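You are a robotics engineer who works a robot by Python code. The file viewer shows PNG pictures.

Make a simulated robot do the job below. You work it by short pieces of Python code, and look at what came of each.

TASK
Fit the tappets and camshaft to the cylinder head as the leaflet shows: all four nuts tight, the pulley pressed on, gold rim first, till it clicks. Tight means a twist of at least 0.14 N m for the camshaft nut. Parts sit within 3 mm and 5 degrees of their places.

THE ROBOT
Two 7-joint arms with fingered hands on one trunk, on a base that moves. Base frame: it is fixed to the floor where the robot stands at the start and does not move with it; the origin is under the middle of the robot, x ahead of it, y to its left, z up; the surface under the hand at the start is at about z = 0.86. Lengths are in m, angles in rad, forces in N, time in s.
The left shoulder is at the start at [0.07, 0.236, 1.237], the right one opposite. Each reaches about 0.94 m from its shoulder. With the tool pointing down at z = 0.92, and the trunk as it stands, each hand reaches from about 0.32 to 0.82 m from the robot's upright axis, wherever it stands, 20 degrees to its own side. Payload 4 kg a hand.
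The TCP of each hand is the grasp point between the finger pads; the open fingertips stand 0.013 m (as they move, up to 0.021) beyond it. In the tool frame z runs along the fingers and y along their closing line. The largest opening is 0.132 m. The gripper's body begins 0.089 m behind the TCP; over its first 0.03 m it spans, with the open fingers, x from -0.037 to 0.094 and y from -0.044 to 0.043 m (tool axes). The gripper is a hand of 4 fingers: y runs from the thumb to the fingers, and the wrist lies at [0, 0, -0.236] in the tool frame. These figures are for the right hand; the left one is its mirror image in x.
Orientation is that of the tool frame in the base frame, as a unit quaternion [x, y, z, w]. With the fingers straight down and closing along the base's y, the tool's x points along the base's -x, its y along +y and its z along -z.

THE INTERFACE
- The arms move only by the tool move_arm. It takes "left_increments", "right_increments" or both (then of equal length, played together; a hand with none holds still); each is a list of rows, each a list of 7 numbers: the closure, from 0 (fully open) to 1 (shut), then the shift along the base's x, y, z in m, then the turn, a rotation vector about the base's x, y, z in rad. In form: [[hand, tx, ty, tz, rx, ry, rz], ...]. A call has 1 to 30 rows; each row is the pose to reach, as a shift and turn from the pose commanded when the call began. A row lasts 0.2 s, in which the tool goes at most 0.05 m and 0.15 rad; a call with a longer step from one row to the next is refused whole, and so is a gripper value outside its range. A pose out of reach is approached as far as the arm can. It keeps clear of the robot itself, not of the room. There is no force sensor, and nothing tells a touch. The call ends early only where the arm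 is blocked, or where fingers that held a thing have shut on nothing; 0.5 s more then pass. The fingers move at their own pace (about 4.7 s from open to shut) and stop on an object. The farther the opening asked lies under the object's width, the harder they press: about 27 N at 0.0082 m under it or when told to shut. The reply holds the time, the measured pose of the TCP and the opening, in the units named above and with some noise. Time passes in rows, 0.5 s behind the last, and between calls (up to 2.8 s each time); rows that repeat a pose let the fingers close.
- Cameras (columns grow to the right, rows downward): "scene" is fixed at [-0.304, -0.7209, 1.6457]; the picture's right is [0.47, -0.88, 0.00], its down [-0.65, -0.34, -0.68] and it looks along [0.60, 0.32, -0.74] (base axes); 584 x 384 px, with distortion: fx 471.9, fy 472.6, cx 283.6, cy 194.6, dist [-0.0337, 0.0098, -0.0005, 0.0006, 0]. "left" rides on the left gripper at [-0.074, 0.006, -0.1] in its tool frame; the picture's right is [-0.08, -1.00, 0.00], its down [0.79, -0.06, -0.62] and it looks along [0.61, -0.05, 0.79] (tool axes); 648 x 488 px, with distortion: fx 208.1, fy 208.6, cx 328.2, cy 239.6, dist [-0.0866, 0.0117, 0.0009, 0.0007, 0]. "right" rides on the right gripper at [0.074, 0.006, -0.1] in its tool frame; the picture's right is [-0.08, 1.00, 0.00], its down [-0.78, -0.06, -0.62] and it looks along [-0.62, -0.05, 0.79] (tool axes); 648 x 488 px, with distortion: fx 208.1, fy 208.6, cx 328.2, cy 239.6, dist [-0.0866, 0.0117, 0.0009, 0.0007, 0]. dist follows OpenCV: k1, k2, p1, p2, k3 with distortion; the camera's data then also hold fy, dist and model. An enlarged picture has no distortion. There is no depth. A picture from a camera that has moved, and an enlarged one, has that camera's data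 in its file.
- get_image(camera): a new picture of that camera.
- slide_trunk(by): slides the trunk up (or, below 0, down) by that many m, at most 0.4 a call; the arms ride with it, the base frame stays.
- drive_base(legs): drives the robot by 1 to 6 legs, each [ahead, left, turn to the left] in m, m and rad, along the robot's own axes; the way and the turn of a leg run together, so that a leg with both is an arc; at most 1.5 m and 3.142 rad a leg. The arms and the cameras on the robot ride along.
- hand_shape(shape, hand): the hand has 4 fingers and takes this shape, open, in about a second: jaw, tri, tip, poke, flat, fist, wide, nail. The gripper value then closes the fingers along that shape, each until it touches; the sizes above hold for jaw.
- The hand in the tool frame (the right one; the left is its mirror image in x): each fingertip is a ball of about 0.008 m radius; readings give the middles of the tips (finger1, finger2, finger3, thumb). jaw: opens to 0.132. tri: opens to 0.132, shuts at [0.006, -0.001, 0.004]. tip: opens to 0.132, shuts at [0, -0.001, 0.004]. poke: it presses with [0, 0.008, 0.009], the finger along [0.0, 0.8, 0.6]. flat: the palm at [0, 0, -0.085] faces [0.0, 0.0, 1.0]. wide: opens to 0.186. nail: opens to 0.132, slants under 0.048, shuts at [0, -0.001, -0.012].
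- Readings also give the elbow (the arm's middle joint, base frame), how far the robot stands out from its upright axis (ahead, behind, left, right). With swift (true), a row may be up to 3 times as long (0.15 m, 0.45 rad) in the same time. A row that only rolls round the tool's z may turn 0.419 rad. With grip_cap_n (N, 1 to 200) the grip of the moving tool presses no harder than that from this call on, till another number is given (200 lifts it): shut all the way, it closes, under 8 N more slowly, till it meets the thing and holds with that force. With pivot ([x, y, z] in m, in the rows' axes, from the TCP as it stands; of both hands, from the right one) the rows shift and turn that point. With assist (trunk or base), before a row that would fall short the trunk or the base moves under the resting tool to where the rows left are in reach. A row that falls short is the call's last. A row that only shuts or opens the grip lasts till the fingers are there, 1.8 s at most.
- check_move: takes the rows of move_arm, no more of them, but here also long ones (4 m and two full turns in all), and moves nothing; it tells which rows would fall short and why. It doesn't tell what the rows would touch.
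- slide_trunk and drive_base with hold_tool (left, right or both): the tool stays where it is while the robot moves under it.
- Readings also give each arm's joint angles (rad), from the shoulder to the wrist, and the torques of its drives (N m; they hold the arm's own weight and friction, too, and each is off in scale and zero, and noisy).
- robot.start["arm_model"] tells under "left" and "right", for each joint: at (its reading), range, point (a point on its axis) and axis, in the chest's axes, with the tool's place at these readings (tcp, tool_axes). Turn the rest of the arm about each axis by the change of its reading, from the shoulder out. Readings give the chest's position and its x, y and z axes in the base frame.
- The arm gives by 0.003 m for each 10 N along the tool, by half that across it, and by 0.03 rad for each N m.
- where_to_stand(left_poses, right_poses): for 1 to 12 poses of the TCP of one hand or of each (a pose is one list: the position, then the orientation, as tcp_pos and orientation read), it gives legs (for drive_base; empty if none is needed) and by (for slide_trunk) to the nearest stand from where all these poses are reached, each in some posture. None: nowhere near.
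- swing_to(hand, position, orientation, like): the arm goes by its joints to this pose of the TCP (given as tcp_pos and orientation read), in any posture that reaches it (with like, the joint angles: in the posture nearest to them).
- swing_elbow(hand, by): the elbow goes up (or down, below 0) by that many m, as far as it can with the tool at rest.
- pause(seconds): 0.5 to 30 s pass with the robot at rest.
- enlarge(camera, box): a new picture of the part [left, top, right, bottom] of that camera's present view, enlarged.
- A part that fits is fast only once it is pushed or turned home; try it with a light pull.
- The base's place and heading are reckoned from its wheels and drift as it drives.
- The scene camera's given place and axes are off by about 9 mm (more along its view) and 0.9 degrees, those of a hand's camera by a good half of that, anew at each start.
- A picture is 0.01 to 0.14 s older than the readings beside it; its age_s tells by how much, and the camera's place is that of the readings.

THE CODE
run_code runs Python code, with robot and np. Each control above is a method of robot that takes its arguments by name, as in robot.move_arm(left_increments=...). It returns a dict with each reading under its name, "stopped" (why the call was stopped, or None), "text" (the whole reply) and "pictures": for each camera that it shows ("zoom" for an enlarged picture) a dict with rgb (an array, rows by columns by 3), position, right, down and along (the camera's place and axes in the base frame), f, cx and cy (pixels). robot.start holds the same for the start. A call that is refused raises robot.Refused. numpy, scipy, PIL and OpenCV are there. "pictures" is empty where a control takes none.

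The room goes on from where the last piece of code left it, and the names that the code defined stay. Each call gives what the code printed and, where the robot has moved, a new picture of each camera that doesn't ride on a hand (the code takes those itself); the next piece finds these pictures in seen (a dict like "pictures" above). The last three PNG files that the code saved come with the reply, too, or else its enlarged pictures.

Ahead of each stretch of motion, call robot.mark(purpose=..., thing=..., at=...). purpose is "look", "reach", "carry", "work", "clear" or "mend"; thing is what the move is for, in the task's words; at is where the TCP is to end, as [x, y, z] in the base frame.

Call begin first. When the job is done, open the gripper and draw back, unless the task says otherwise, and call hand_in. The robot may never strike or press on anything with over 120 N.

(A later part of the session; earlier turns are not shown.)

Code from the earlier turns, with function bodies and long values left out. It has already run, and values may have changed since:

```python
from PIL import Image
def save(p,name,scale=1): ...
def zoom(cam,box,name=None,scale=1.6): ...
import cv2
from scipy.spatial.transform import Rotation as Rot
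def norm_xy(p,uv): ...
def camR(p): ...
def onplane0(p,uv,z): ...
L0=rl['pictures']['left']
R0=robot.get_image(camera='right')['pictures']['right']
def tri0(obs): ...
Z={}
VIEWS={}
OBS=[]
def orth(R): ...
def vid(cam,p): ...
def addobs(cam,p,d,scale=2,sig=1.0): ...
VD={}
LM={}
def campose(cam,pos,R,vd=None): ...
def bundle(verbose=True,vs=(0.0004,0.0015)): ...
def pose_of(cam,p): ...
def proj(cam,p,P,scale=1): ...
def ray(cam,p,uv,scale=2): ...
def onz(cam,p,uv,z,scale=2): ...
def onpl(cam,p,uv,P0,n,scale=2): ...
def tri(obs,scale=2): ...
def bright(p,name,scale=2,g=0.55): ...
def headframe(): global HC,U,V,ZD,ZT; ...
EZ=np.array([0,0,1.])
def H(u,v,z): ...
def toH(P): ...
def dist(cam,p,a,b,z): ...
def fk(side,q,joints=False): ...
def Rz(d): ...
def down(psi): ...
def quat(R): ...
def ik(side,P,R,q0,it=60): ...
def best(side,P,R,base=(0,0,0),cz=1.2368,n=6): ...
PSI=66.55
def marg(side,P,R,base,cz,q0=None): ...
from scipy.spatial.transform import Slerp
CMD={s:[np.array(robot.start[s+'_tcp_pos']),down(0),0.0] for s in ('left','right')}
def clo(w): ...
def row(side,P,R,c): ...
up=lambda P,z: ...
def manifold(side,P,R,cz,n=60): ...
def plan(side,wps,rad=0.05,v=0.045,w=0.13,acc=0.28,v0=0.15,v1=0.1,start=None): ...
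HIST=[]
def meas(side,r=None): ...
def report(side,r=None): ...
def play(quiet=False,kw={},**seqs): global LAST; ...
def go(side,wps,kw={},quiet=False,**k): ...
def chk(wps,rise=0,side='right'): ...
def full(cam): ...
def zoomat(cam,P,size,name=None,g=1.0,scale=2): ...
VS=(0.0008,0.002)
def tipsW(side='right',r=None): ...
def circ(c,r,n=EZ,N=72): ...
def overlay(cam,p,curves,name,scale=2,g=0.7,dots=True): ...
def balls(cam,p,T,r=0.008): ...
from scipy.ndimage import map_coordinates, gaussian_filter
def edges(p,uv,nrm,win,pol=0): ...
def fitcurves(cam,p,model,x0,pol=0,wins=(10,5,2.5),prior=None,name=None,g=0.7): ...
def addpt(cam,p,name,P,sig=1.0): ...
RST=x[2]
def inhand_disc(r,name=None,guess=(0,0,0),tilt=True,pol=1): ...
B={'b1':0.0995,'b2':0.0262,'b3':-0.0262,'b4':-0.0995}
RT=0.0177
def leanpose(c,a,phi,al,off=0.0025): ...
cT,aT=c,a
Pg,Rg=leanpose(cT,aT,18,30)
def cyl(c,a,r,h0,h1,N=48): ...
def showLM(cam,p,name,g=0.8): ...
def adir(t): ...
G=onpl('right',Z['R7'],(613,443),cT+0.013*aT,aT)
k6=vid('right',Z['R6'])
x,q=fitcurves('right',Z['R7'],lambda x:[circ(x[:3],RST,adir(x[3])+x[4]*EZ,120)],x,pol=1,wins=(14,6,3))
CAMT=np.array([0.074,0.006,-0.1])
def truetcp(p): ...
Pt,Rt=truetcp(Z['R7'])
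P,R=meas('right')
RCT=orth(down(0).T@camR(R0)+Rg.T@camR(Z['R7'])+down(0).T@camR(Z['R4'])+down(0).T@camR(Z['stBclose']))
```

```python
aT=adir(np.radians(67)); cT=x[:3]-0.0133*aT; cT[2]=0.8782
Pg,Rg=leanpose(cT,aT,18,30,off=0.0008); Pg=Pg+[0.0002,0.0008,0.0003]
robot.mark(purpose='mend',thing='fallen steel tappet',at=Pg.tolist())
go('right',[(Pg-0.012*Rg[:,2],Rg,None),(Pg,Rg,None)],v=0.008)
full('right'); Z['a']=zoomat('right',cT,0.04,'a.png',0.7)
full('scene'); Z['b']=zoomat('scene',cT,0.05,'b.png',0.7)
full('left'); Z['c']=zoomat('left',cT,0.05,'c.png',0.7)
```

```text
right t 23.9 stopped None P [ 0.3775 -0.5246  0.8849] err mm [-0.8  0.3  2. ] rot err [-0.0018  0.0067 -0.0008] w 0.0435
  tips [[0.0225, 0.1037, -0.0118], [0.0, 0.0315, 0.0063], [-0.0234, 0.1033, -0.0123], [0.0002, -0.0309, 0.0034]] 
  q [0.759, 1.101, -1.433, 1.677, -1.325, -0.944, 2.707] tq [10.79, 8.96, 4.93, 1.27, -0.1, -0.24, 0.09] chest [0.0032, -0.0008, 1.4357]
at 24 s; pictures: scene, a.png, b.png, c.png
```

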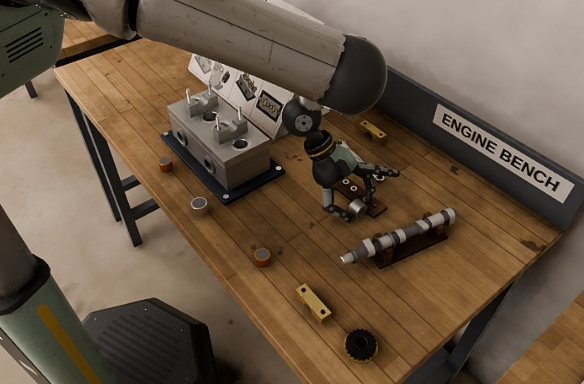

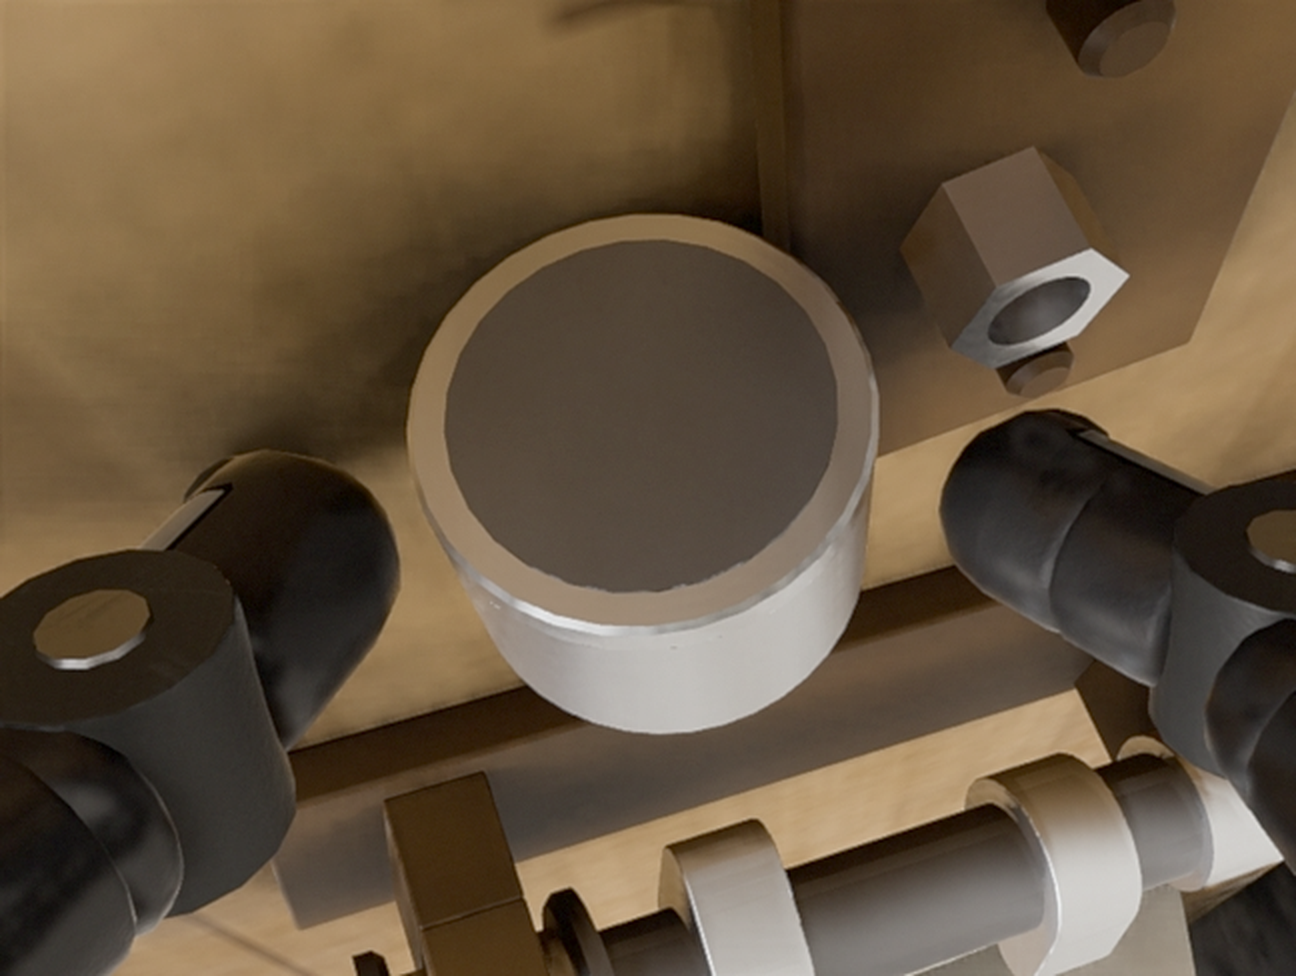

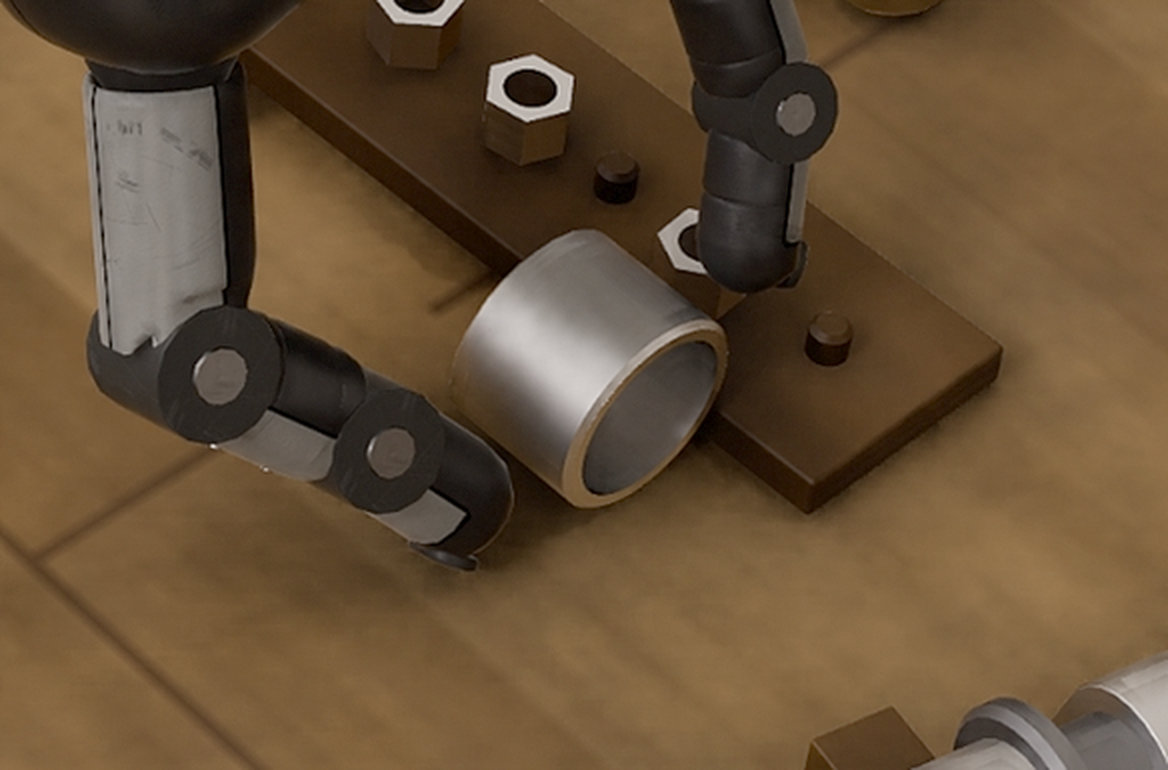

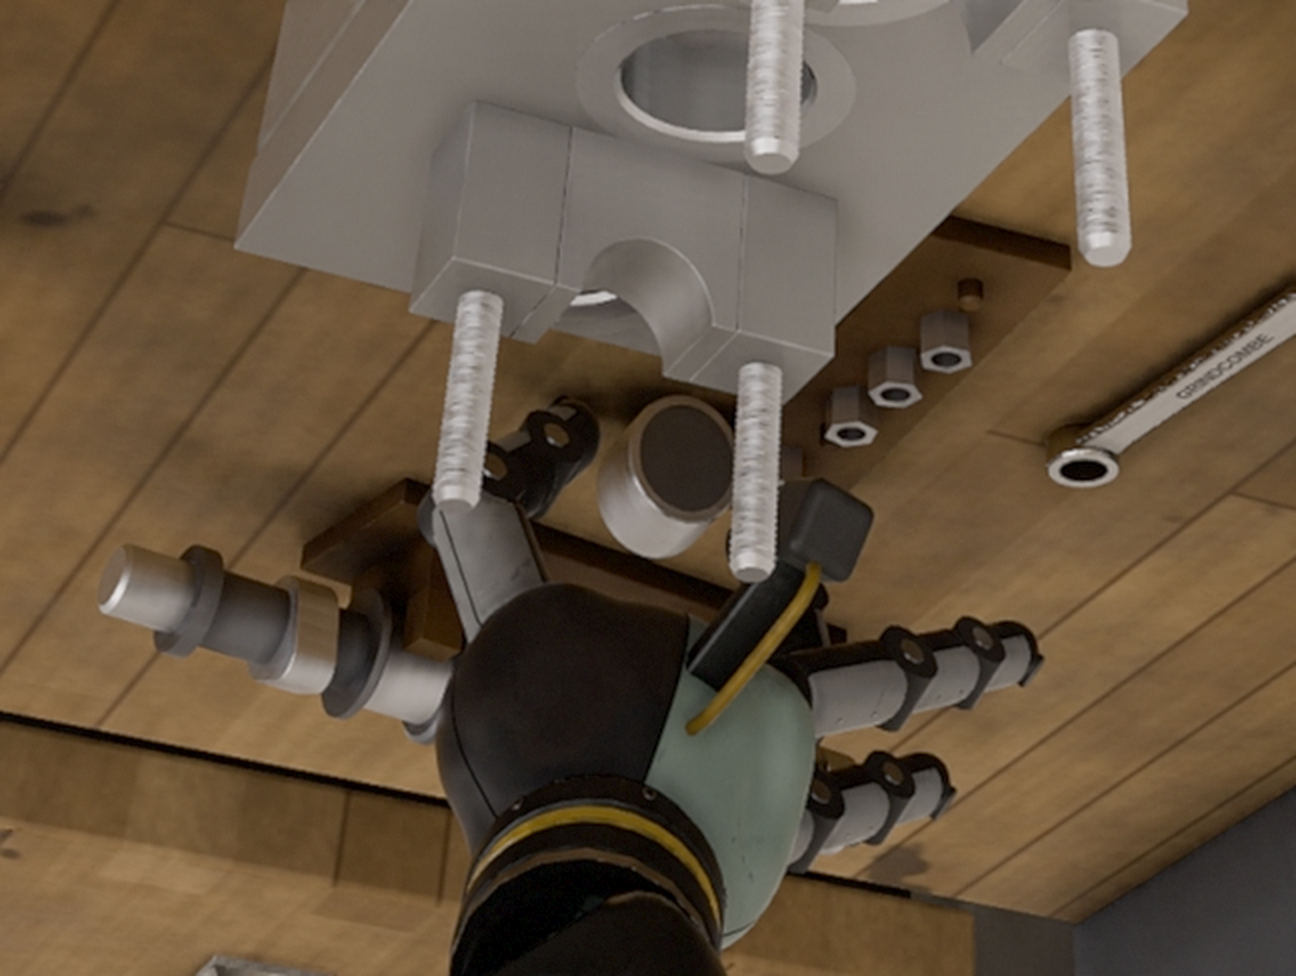

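```python
Pg2,Rg2=leanpose(cT,aT,15.5,30,off=-0.0008); Pg2=Pg2+[0.0002,0.0008,0.0003]-0.0008*Rg2[:,1]
s=[(Pg+(Pg2-Pg)*0.4,Rg2,clo(0.040)),(Pg2,Rg2,clo(0.040)),(Pg2,Rg2,clo(0.022))]
play(right=s,kw=dict(grip_cap_n=12))
full('right'); Z['a']=zoomat('right',cT,0.04,'a.png',0.7)
go('right',[(Pg2+[-0.004,0.002,0.012],None,None)],v=0.008)
full('right'); Z['a']=zoomat('right',cT+[-0.004,0.002,0.012],0.04,'b.png',0.7)
full('scene'); Z['b']=zoomat('scene',cT,0.05,'c.png',0.7)
```

```text
right t 26.0 stopped None P [ 0.3776 -0.5247  0.8822] err mm [-0.6  0.2  1.1] rot err [-0.0024  0.0001 -0.0028] w 0.0311
  tips [[0.0234, 0.0931, -0.0043], [0.0005, 0.0208, 0.0049], [-0.0228, 0.0935, -0.0043], [0.0005, -0.0257, 0.0027]] 
  q [0.764, 1.094, -1.426, 1.651, -1.333, -0.906, 2.677] tq [10.61, 9.48, 4.82, 1.72, -0.12, -0.4, 0.01] chest [0.0035, -0.0012, 1.4356]
right t 27.3 stopped None P [ 0.3742 -0.5224  0.8947] err mm [0.  0.5 1.6] rot err [-0.0014 -0.0015 -0.0023] w 0.0303
  tips [[0.0224, 0.0794, 0.0034], [-0.0002, 0.0221, 0.005], [-0.023, 0.0783, 0.0034], [0.0005, -0.0257, 0.0027]] 
  q [0.77, 1.108, -1.415, 1.698, -1.391, -0.908, 2.73] tq [12.16, 9.59, 5.64, 1.6, -0.39, -0.52, 0.02] chest [0.0041, -0.0018, 1.4349]
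at 27 s; pictures: scene, a.png, b.png, c.png
```

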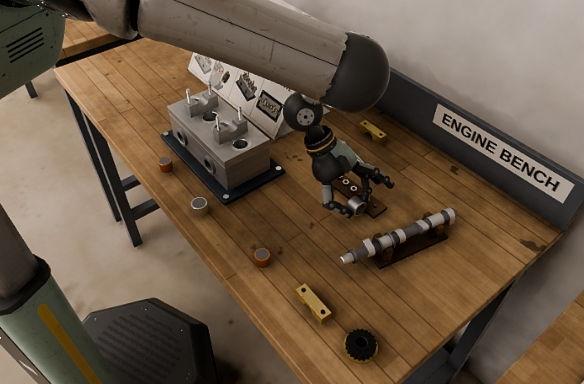

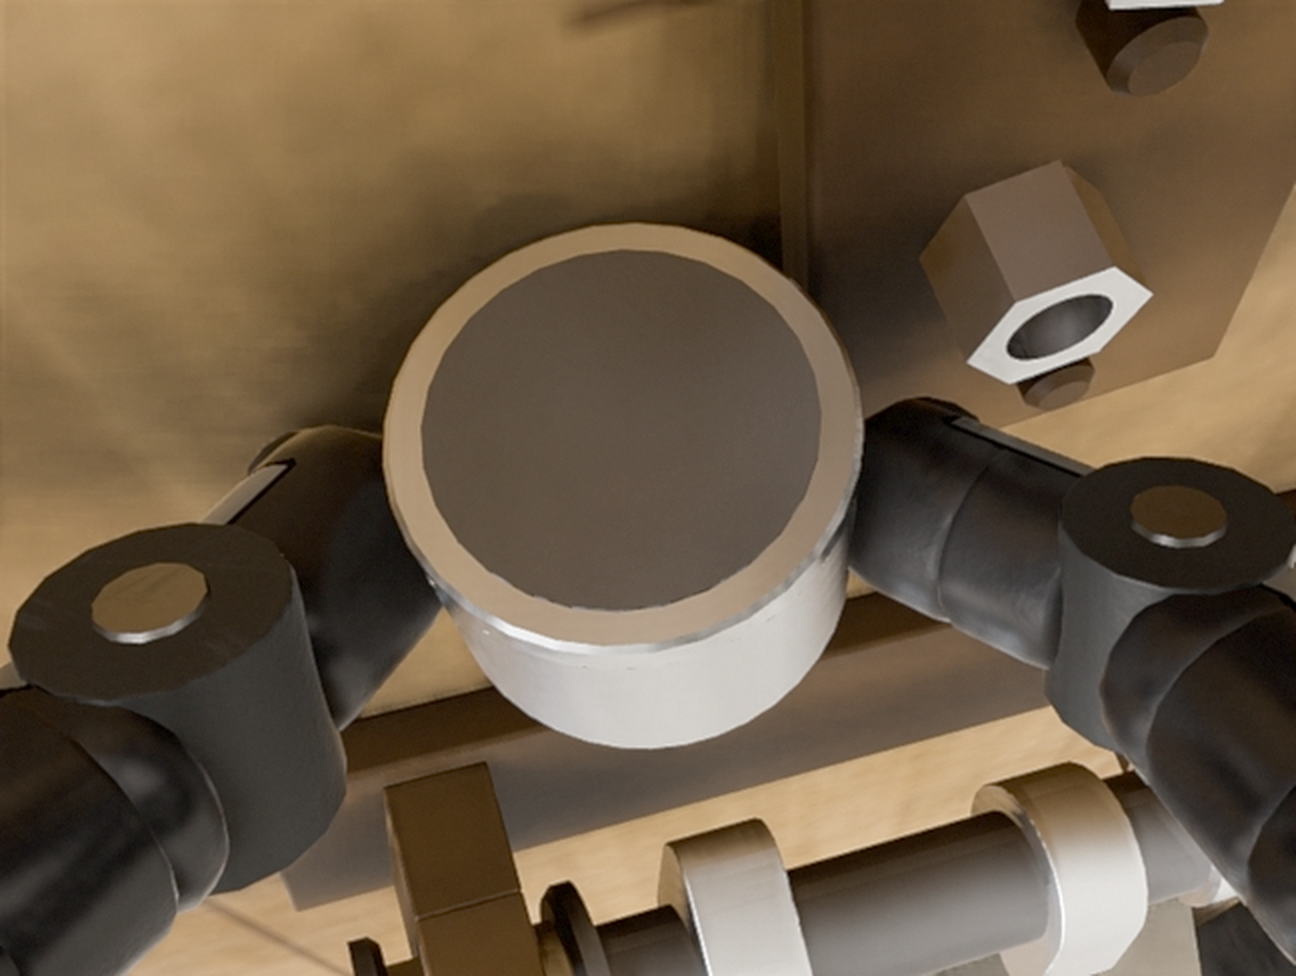

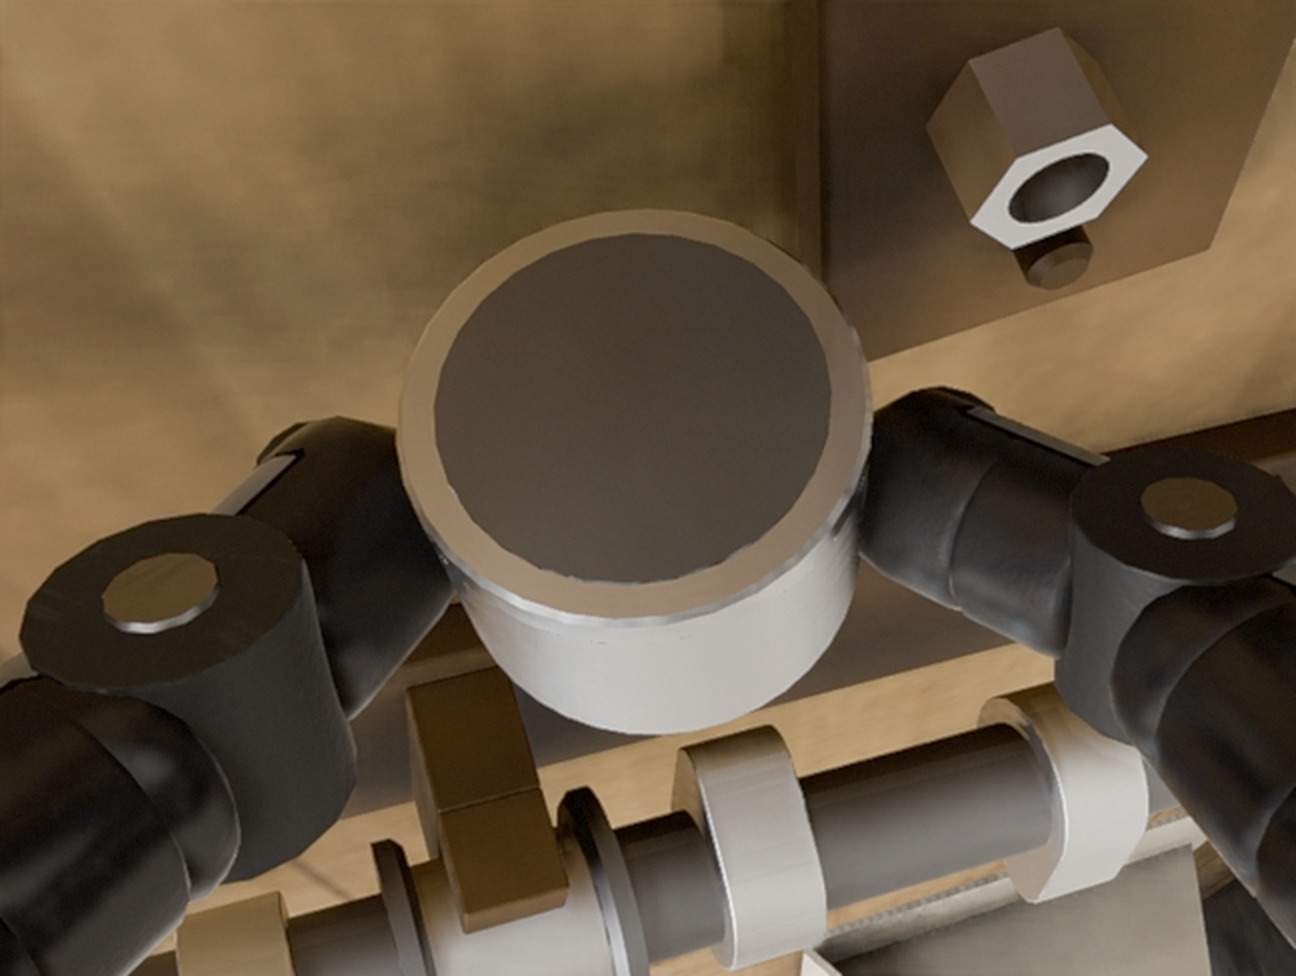

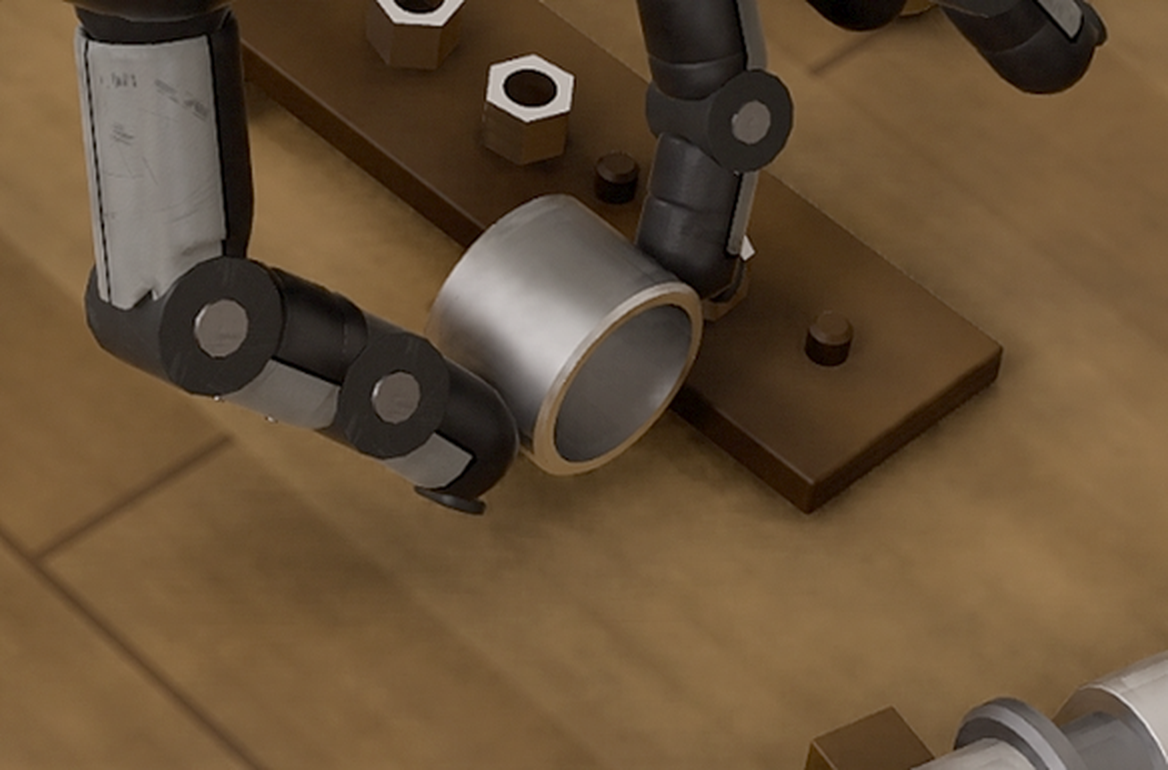

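```python
Zprev=Z['a']
RCT=orth(np.array([[-0.0775,-0.7848,-0.6149],[0.997,-0.0617,-0.0469],[-0.0011,-0.6167,0.7872]]))
def toolpose(p):
    k=vid('right',p); _,o,R=VIEWS[k]; vd=VD.get(k,np.zeros(6)); Rt=Rot.from_rotvec(vd[3:]).as_matrix()@R@RCT.T
    return o+vd[:3]-Rt@CAMT,Rt
def disc_tool(p,r,g,n,pol=1,name=None):
    P,R=toolpose(p); n=np.array(n,float); e1=np.array([0,1.,0]); e2=np.cross(n,e1)
    x,q=fitcurves('right',p,lambda x:[circ(P+R@x,r,R@n)],g,pol=pol,wins=(16,8,4),prior=[.003]*3)
    x,q=fitcurves('right',p,lambda x:[circ(P+R@x[:3],r,R@(n+x[3]*e1+x[4]*e2),120)],[*x,0,0],pol=pol,wins=(6,3,2),name=name)
    n=n+x[3]*e1+x[4]*e2; n/=np.linalg.norm(n); print('disc tool',x[:3],n,q,'mid',x[:3]-0.0133*n); return x[:3],n
g=Rg2.T@(cT+0.0133*aT-Pg2); n=Rg2.T@aT
disc_tool(Zprev,RST,g,n)
full('right'); Z['a']=zoomat('right',cT+[-0.004,0.002,0.012],0.04)
dT,nT=disc_tool(Z['a'],RST,g,n,name='a.png')
```

```text
disc tool [ 0.0158  0.0003 -0.0075] [ 0.8158  0.1254 -0.5646] (0.79, 0.5, 85) mid [ 0.005  -0.0014 -0.    ]
disc tool [ 0.0158  0.0003 -0.0075] [ 0.8146  0.1208 -0.5674] (0.82, 0.46, 84) mid [ 0.005  -0.0013  0.0001]
at 27 s; pictures: a.png
```

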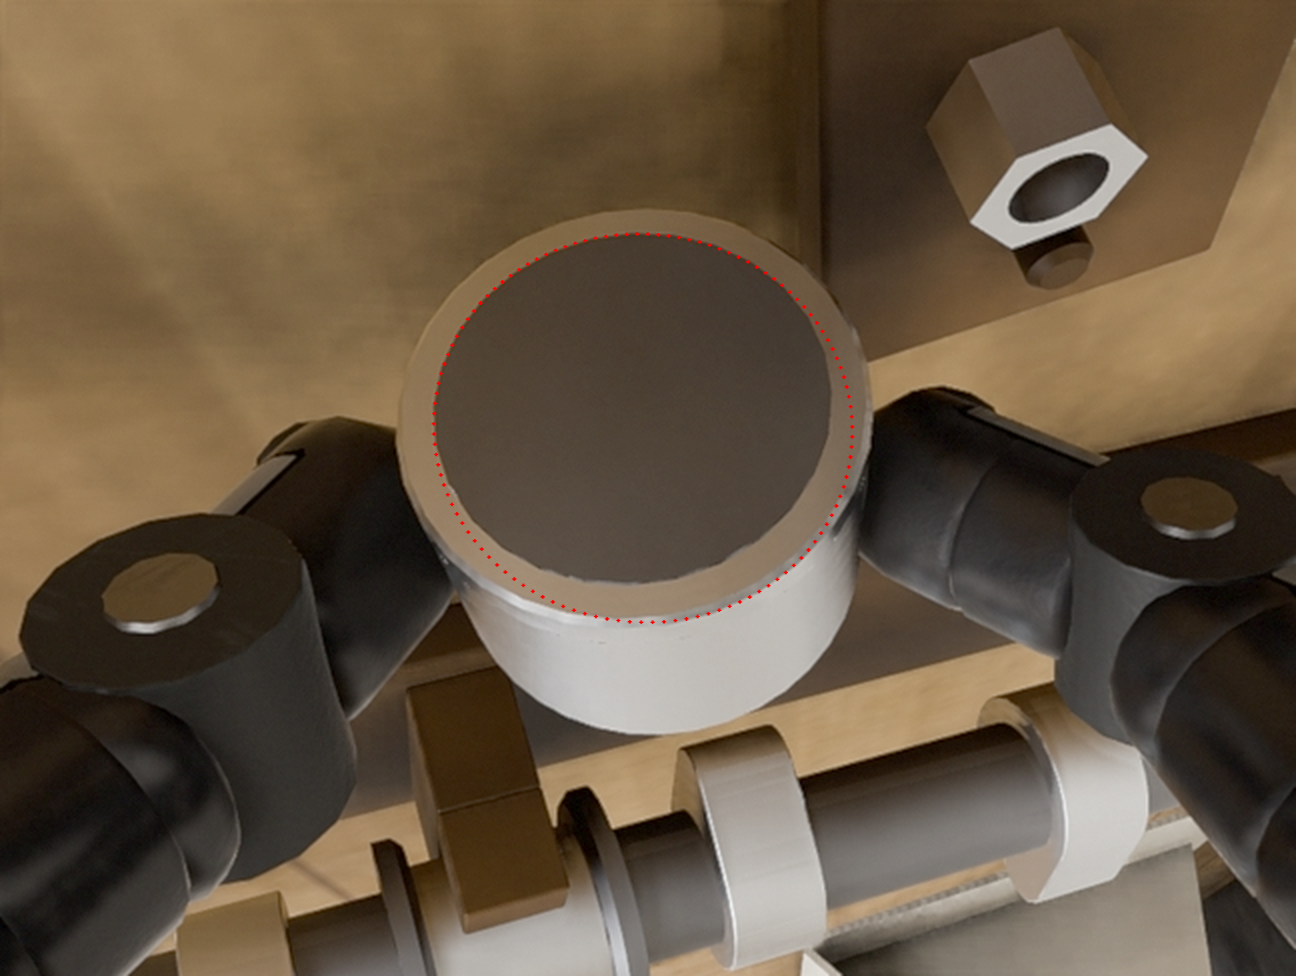

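```python
P,R=toolpose(Z['a']); o,d=ray('right',Z['a'],(633,408)); G=o+d*RST*Z['a']['f']/(397/4)
dT,nT=disc_tool(Z['a'],RST,R.T@(G-P),n,name='a.png')
mid=dT-0.0133*nT; e=np.array([0,0,0.003])-mid; print('axial',e@nT,'perp',e-(e@nT)*nT)
wv=np.array([aT[1],-aT[0],0]); Rp=Rot.from_rotvec(wv*np.radians(43)).as_matrix()@down(-113)
print('final axis',Rp@nT,np.degrees(np.arccos((Rp@nT)[2])))
def lowest(Rr,P):
    n=Rr@nT; return (P+Rr@mid)[2]-0.013*abs(n[2])-RT*np.sqrt(1-n[2]**2)
print(lowest(CMD['right'][1],CMD['right'][0])-ZT)
```

```text
disc tool [ 0.0141 -0.0009 -0.0019] [ 0.8776 -0.0041 -0.4793] (0.99, 0.21, 120) mid [ 0.0024 -0.0009  0.0044]
axial -0.0014568819227310315 perp [-0.0012  0.0009 -0.0021]
final axis [0.1193 0.2915 0.9491] 18.359825925205538
0.008758643452264514
at 27 s; pictures: a.png
```

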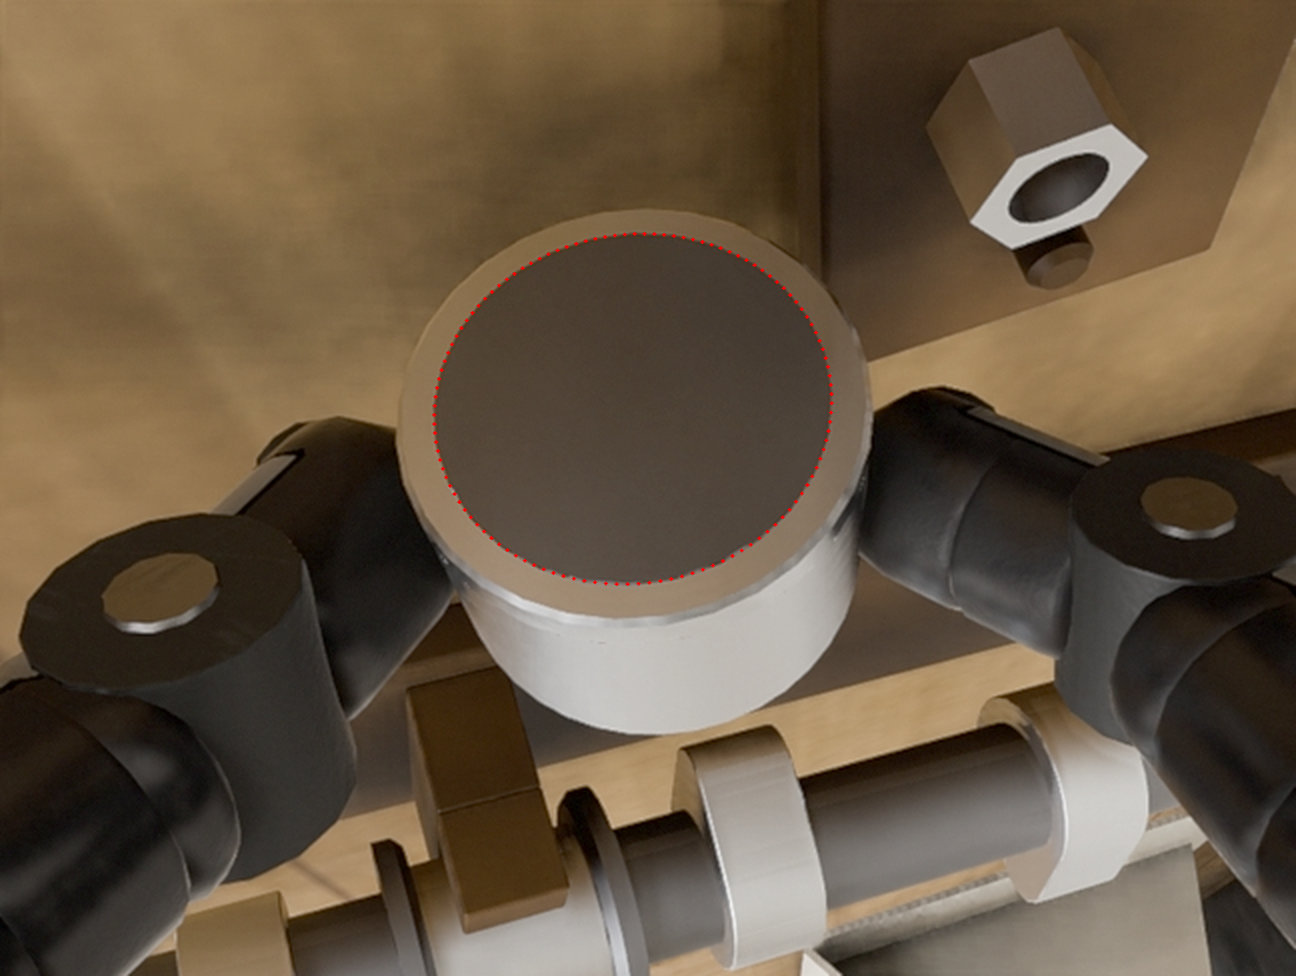

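```python
Rp=Rot.from_rotvec(aT*np.radians(6)).as_matrix()@Rot.from_rotvec(wv*np.radians(41)).as_matrix()@down(-113)
if Rp[2,1]<0: Rp=Rot.from_rotvec(-aT*np.radians(12)).as_matrix()@Rp
Pp=H(-0.315,0.025,0)-Rp@mid; Pp[2]+=ZT+0.0005-lowest(Rp,Pp); print(Pp,Rp[:,1],np.degrees(np.arccos((Rp@nT)[2])))
P0,R0_=CMD['right'][:2]; Rm=Slerp([0,1],Rot.from_matrix([R0_,Rp]))(0.55).as_matrix()
Pm=P0+(Pp-P0)*0.8; Pm[2]=ZT+0.039
s=plan('right',[(Pm,Rm,None),(Pp,Rp,None)],w=0.145,acc=0.4)
for P,R,c in s: print(np.round(1000*(lowest(R,P)-ZT),1),np.round(1000*(toH(P+R@[-.023,.075,.005])+[0,0,ZD-ZT-.008])),np.round(1000*(toH(P+R@[.023,.075,.005])+[0,0,ZD-ZT-.008])))
r=robot.check_move(right_increments=[row('right',*x) for x in s]); print(r['text'])
if r['text'].startswith('every'):
    robot.mark(purpose='mend',thing='fallen steel tappet',at=Pp.tolist())
    play(right=s+[s[-1],(Pp,Rp,clo(0.05))])
    full('right'); Z['a']=zoomat('right',Pp,0.05,'a.png',0.7)
    full('scene'); Z['b']=zoomat('scene',Pp,0.07,'b.png',0.7)
```

```text
[ 0.2961 -0.4615  0.8821] [ 0.9155 -0.3886  0.1045] 21.25729104181672
9.3 [-366.  187.   50.] [-325.  193.   30.]
9.2 [-364.  177.   48.] [-321.  181.   32.]
9.5 [-361.  162.   45.] [-316.  165.   34.]
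10.1 [-357.  148.   41.] [-311.  150.   37.]
10.2 [-353.  136.   37.] [-307.  137.   39.]
9.7 [-350.  126.   32.] [-304.  125.   40.]
8.2 [-345.  117.   25.] [-302.  115.   39.]
5.6 [-341.  111.   18.] [-300.  109.   37.]
2.8 [-338.  107.    9.] [-299.  104.   35.]
1.2 [-335.  104.    4.] [-299.  100.   33.]
0.5 [-333.  102.    2.] [-299.   99.   32.]
every row is in reach
right fingertips at the last pose, as now bent (base frame): [[0.375, -0.475, 0.903], [0.318, -0.469, 0.881], [0.363, -0.508, 0.873], [0.273, -0.451, 0.877]]
right t 31.4 stopped None P [ 0.2943 -0.4642  0.8834] err mm [-1.8 -2.7  1.3] rot err [-0.0018 -0.0018 -0.0003] w 0.0507
  tips [[0.0229, 0.1033, -0.0121], [0.0003, 0.0321, 0.0049], [-0.0234, 0.1026, -0.012], [0.0001, -0.0357, 0.0028]] 
  q [0.396, 1.546, -1.611, 1.592, 0.058, 0.56, 2.063] tq [4.03, 17.49, 2.79, -0.03, 0.92, 0.58, -0.02] chest [0.0036, -0.0016, 1.4349]
at 31 s; pictures: scene, a.png, b.png
```

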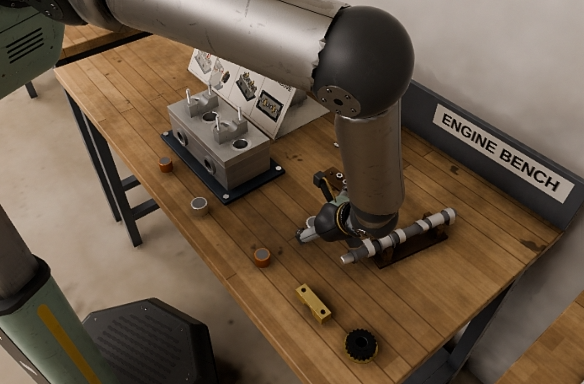

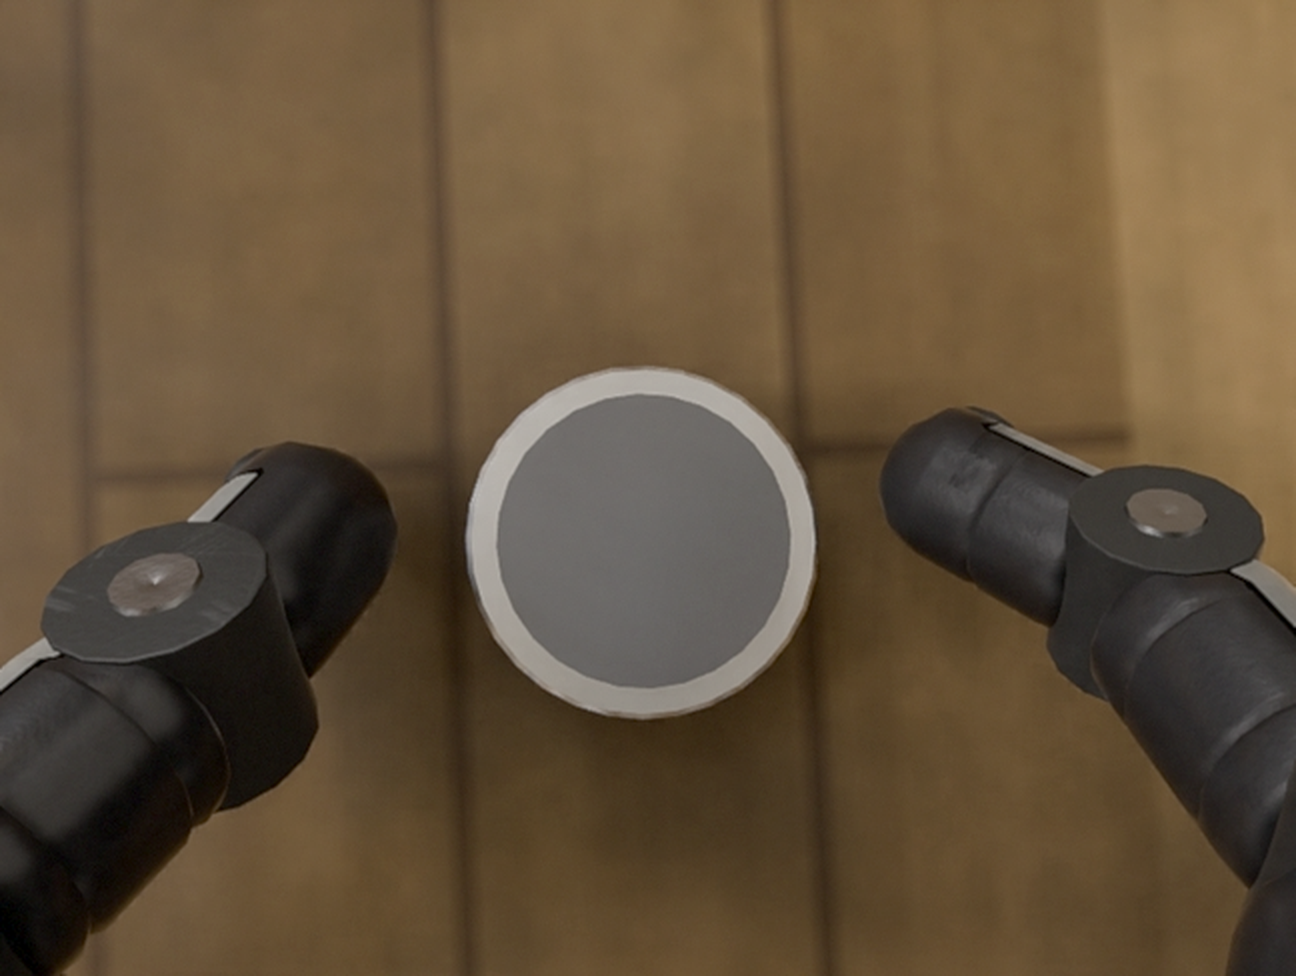

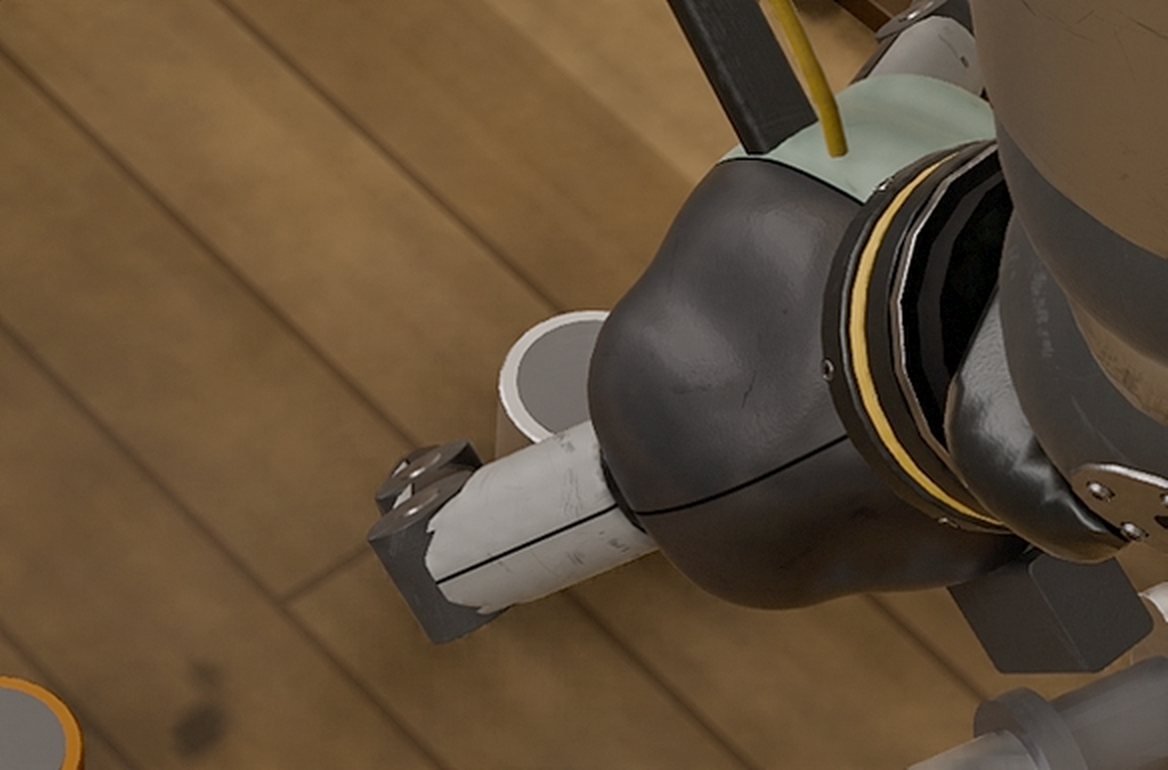

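```python
ZTAP=LM['stA'][2]
G=onz('right',Z['a'],(644,541),ZTAP)
x,q=fitcurves('right',Z['a'],lambda x:[circ([x[0],x[1],ZTAP],x[2])],[*G[:2],RST],pol=1); print(x,q)
xs,q=fitcurves('scene',Z['b'],lambda x:[circ([x[0],x[1],ZTAP],RST)],x[:2],pol=1,wins=(6,4,2)); print(xs,q)
tap=np.array([x[0],x[1],ZTAP])
PINCH=np.array([0.0005,-0.0009,0.003])
Rn=down(-45); Pn=tap-[0,0,0.0105]-Rn@PINCH
b=H(B['b3'],0,0)
r=chk([(Pn,Rn),(up(Pn,.92),Rn),([.335,-.42,1.07],down(25)),(up(b,1.07),down(PSI)),(up(b,.972),down(PSI))])
robot.mark(purpose='mend',thing='steel tappet',at=Pn.tolist())
go('right',[(Pn+[0,0,.002],Rn,clo(0.048))],w=0.14)
def look_disc(r,g,name='a.png'):
    p=full('right'); P,R=toolpose(p); z=zoomat('right',P+R@np.array(g),0.038); Z['a']=z
    return disc_tool(z,r,g,[0,0,-1.],name=name)
d,n=look_disc(RST,[0,-.001,-.0055])
```

```text
[ 0.2929 -0.4664  0.0147] (1.0, 0.23, 72)
[ 0.2942 -0.465 ] (0.66, 0.26, 50)
every row is in reach
right t 34.3 stopped None P [ 0.2937 -0.4682  0.8813] err mm [-0.2 -2.1 -0.3] rot err [ 0.0029 -0.0034 -0.0005] w 0.0492
  tips [[0.0228, 0.1025, -0.0131], [-0.0005, 0.0324, 0.0049], [-0.0228, 0.1019, -0.0119], [0.0004, -0.0346, 0.0029]] 
  q [0.607, 1.48, -1.41, 1.911, -0.81, -0.316, 1.082] tq [6.85, 13.15, 4.86, 1.75, 0.06, 0.02, 0.0] chest [0.0039, -0.0012, 1.4349]
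disc tool [ 0.0077  0.0025 -0.0123] [-0.0463 -0.076  -0.996 ] (0.79, 0.38, 78) mid [0.0083 0.0035 0.001 ]
at 34 s; pictures: scene, a.png
```

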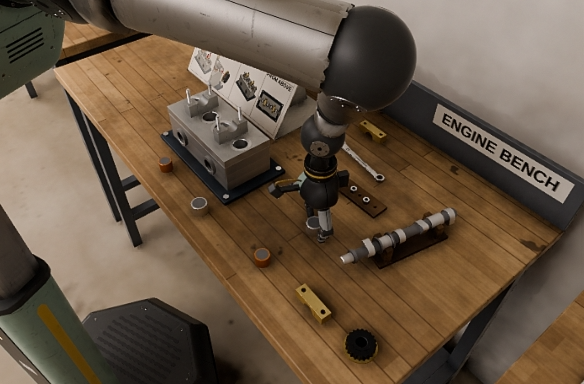

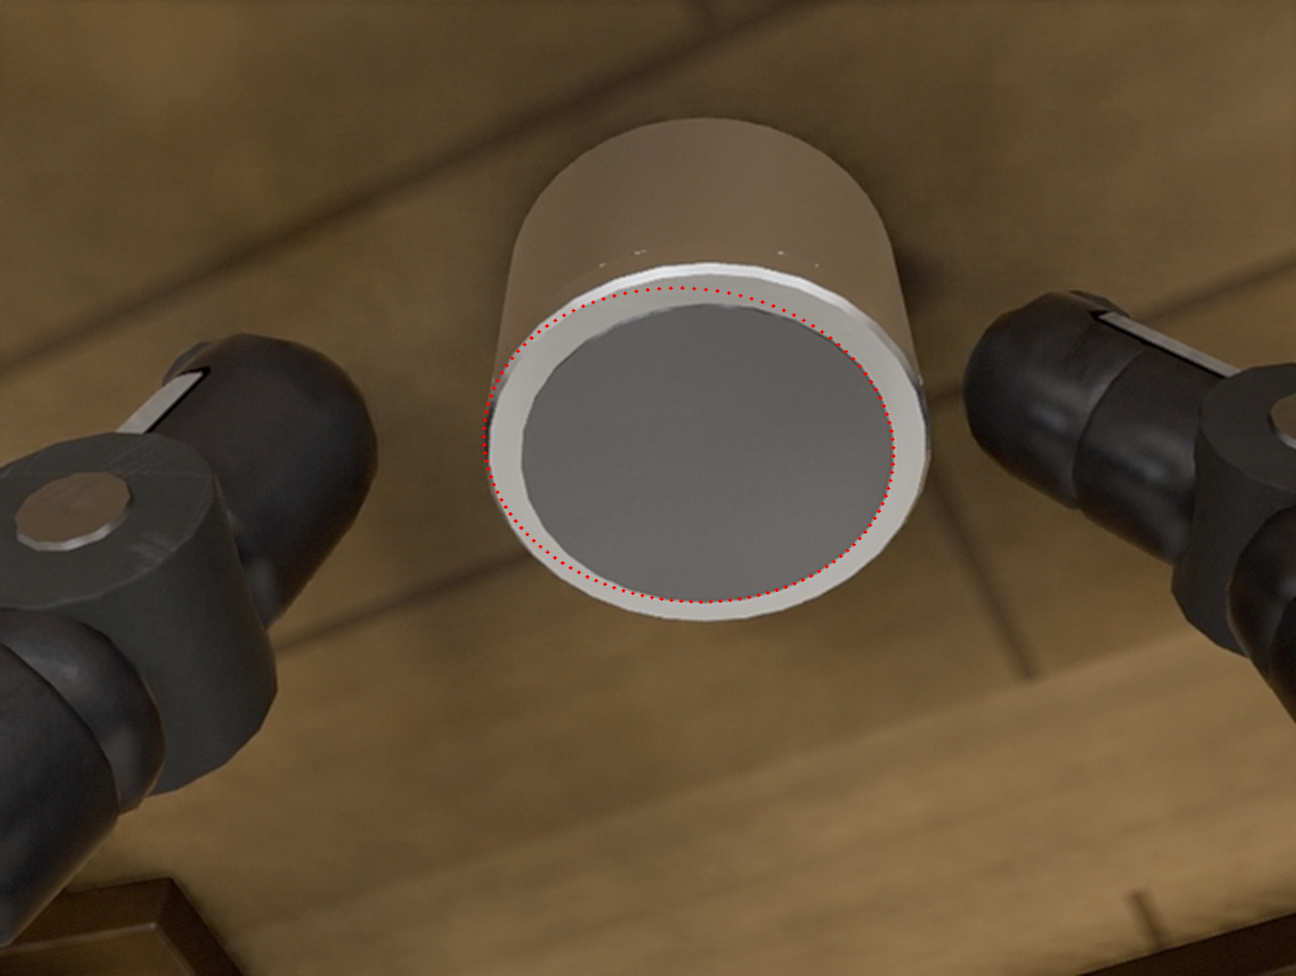

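```python
def finddisc(p,r,G):
    u=proj('right',p,G)[0]; im=gaussian_filter(p['rgb'].astype(float),(1.2,1.2,0)); gm=np.linalg.norm(np.stack(np.gradient(im**0.6,axis=(0,1))),axis=(0,3))
    from scipy.ndimage import label
    for th in (0.2,0.15,0.11,0.08):
        lab,_=label(gm<th); l=lab[int(u[1])-3:int(u[1])+4,int(u[0])-3:int(u[0])+4].max(); m=(lab==l).astype(np.uint8)
        cn=max(cv2.findContours(m,cv2.RETR_EXTERNAL,cv2.CHAIN_APPROX_NONE)[0],key=len); (cx,cy),(a,b),_=cv2.fitEllipse(cn)
        o,d=ray('right',p,(cx,cy),1); D=2*r*p['f']/(max(a,b)+5)/(d@np.array(p['along']))
        if abs(D-np.linalg.norm(G-o))<0.012: return o+d*D
    print('disc not found'); return G
def look_disc(r,g,name='a.png',z=None):
    if z is None:
        p=full('right'); P,R=toolpose(p); z=zoomat('right',P+R@np.array(g),0.038); Z['a']=z
    P,R=toolpose(z); G=finddisc(z,r,P+R@np.array(g))
    x0,q=fitcurves('right',z,lambda x:[circ(x,r,EZ,120)],G,pol=0,wins=(6,3,2))
    x,q=fitcurves('right',z,lambda x:[circ(x[:3],r,[x[3],x[4],1],120)],[*x0,0,0],pol=0,wins=(4,3,2),name=name)
    n=np.array([x[3],x[4],1]); n/=np.linalg.norm(n); print('disc',x[:3],'n',n,q,'tool',R.T@(x[:3]-P)); return x[:3],n,R.T@(x[:3]-P)
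d,n,dt=look_disc(RST,[0,-.001,-.0055],z=Z['a'])
P,R=toolpose(Z['a'])
for uv in ((275,435),(1053,382)): print(R.T@(onpl('right',Z['a'],uv,P,R[:,0])-P))
full('scene'); Z['b']=zoomat('scene',tap,0.04,'b.png',0.6)
full('left'); Z['c']=zoomat('left',tap,0.04,'c.png',0.6)
```

```text
disc [ 0.2943 -0.4668  0.8881] n [-0.0091  0.0118  0.9999] (0.97, 0.23, 120) tool [ 0.0006  0.0036 -0.0038]
[ 0.     -0.0332  0.0045]
[-0.      0.0327  0.0052]
at 34 s; pictures: a.png, b.png, c.png
```

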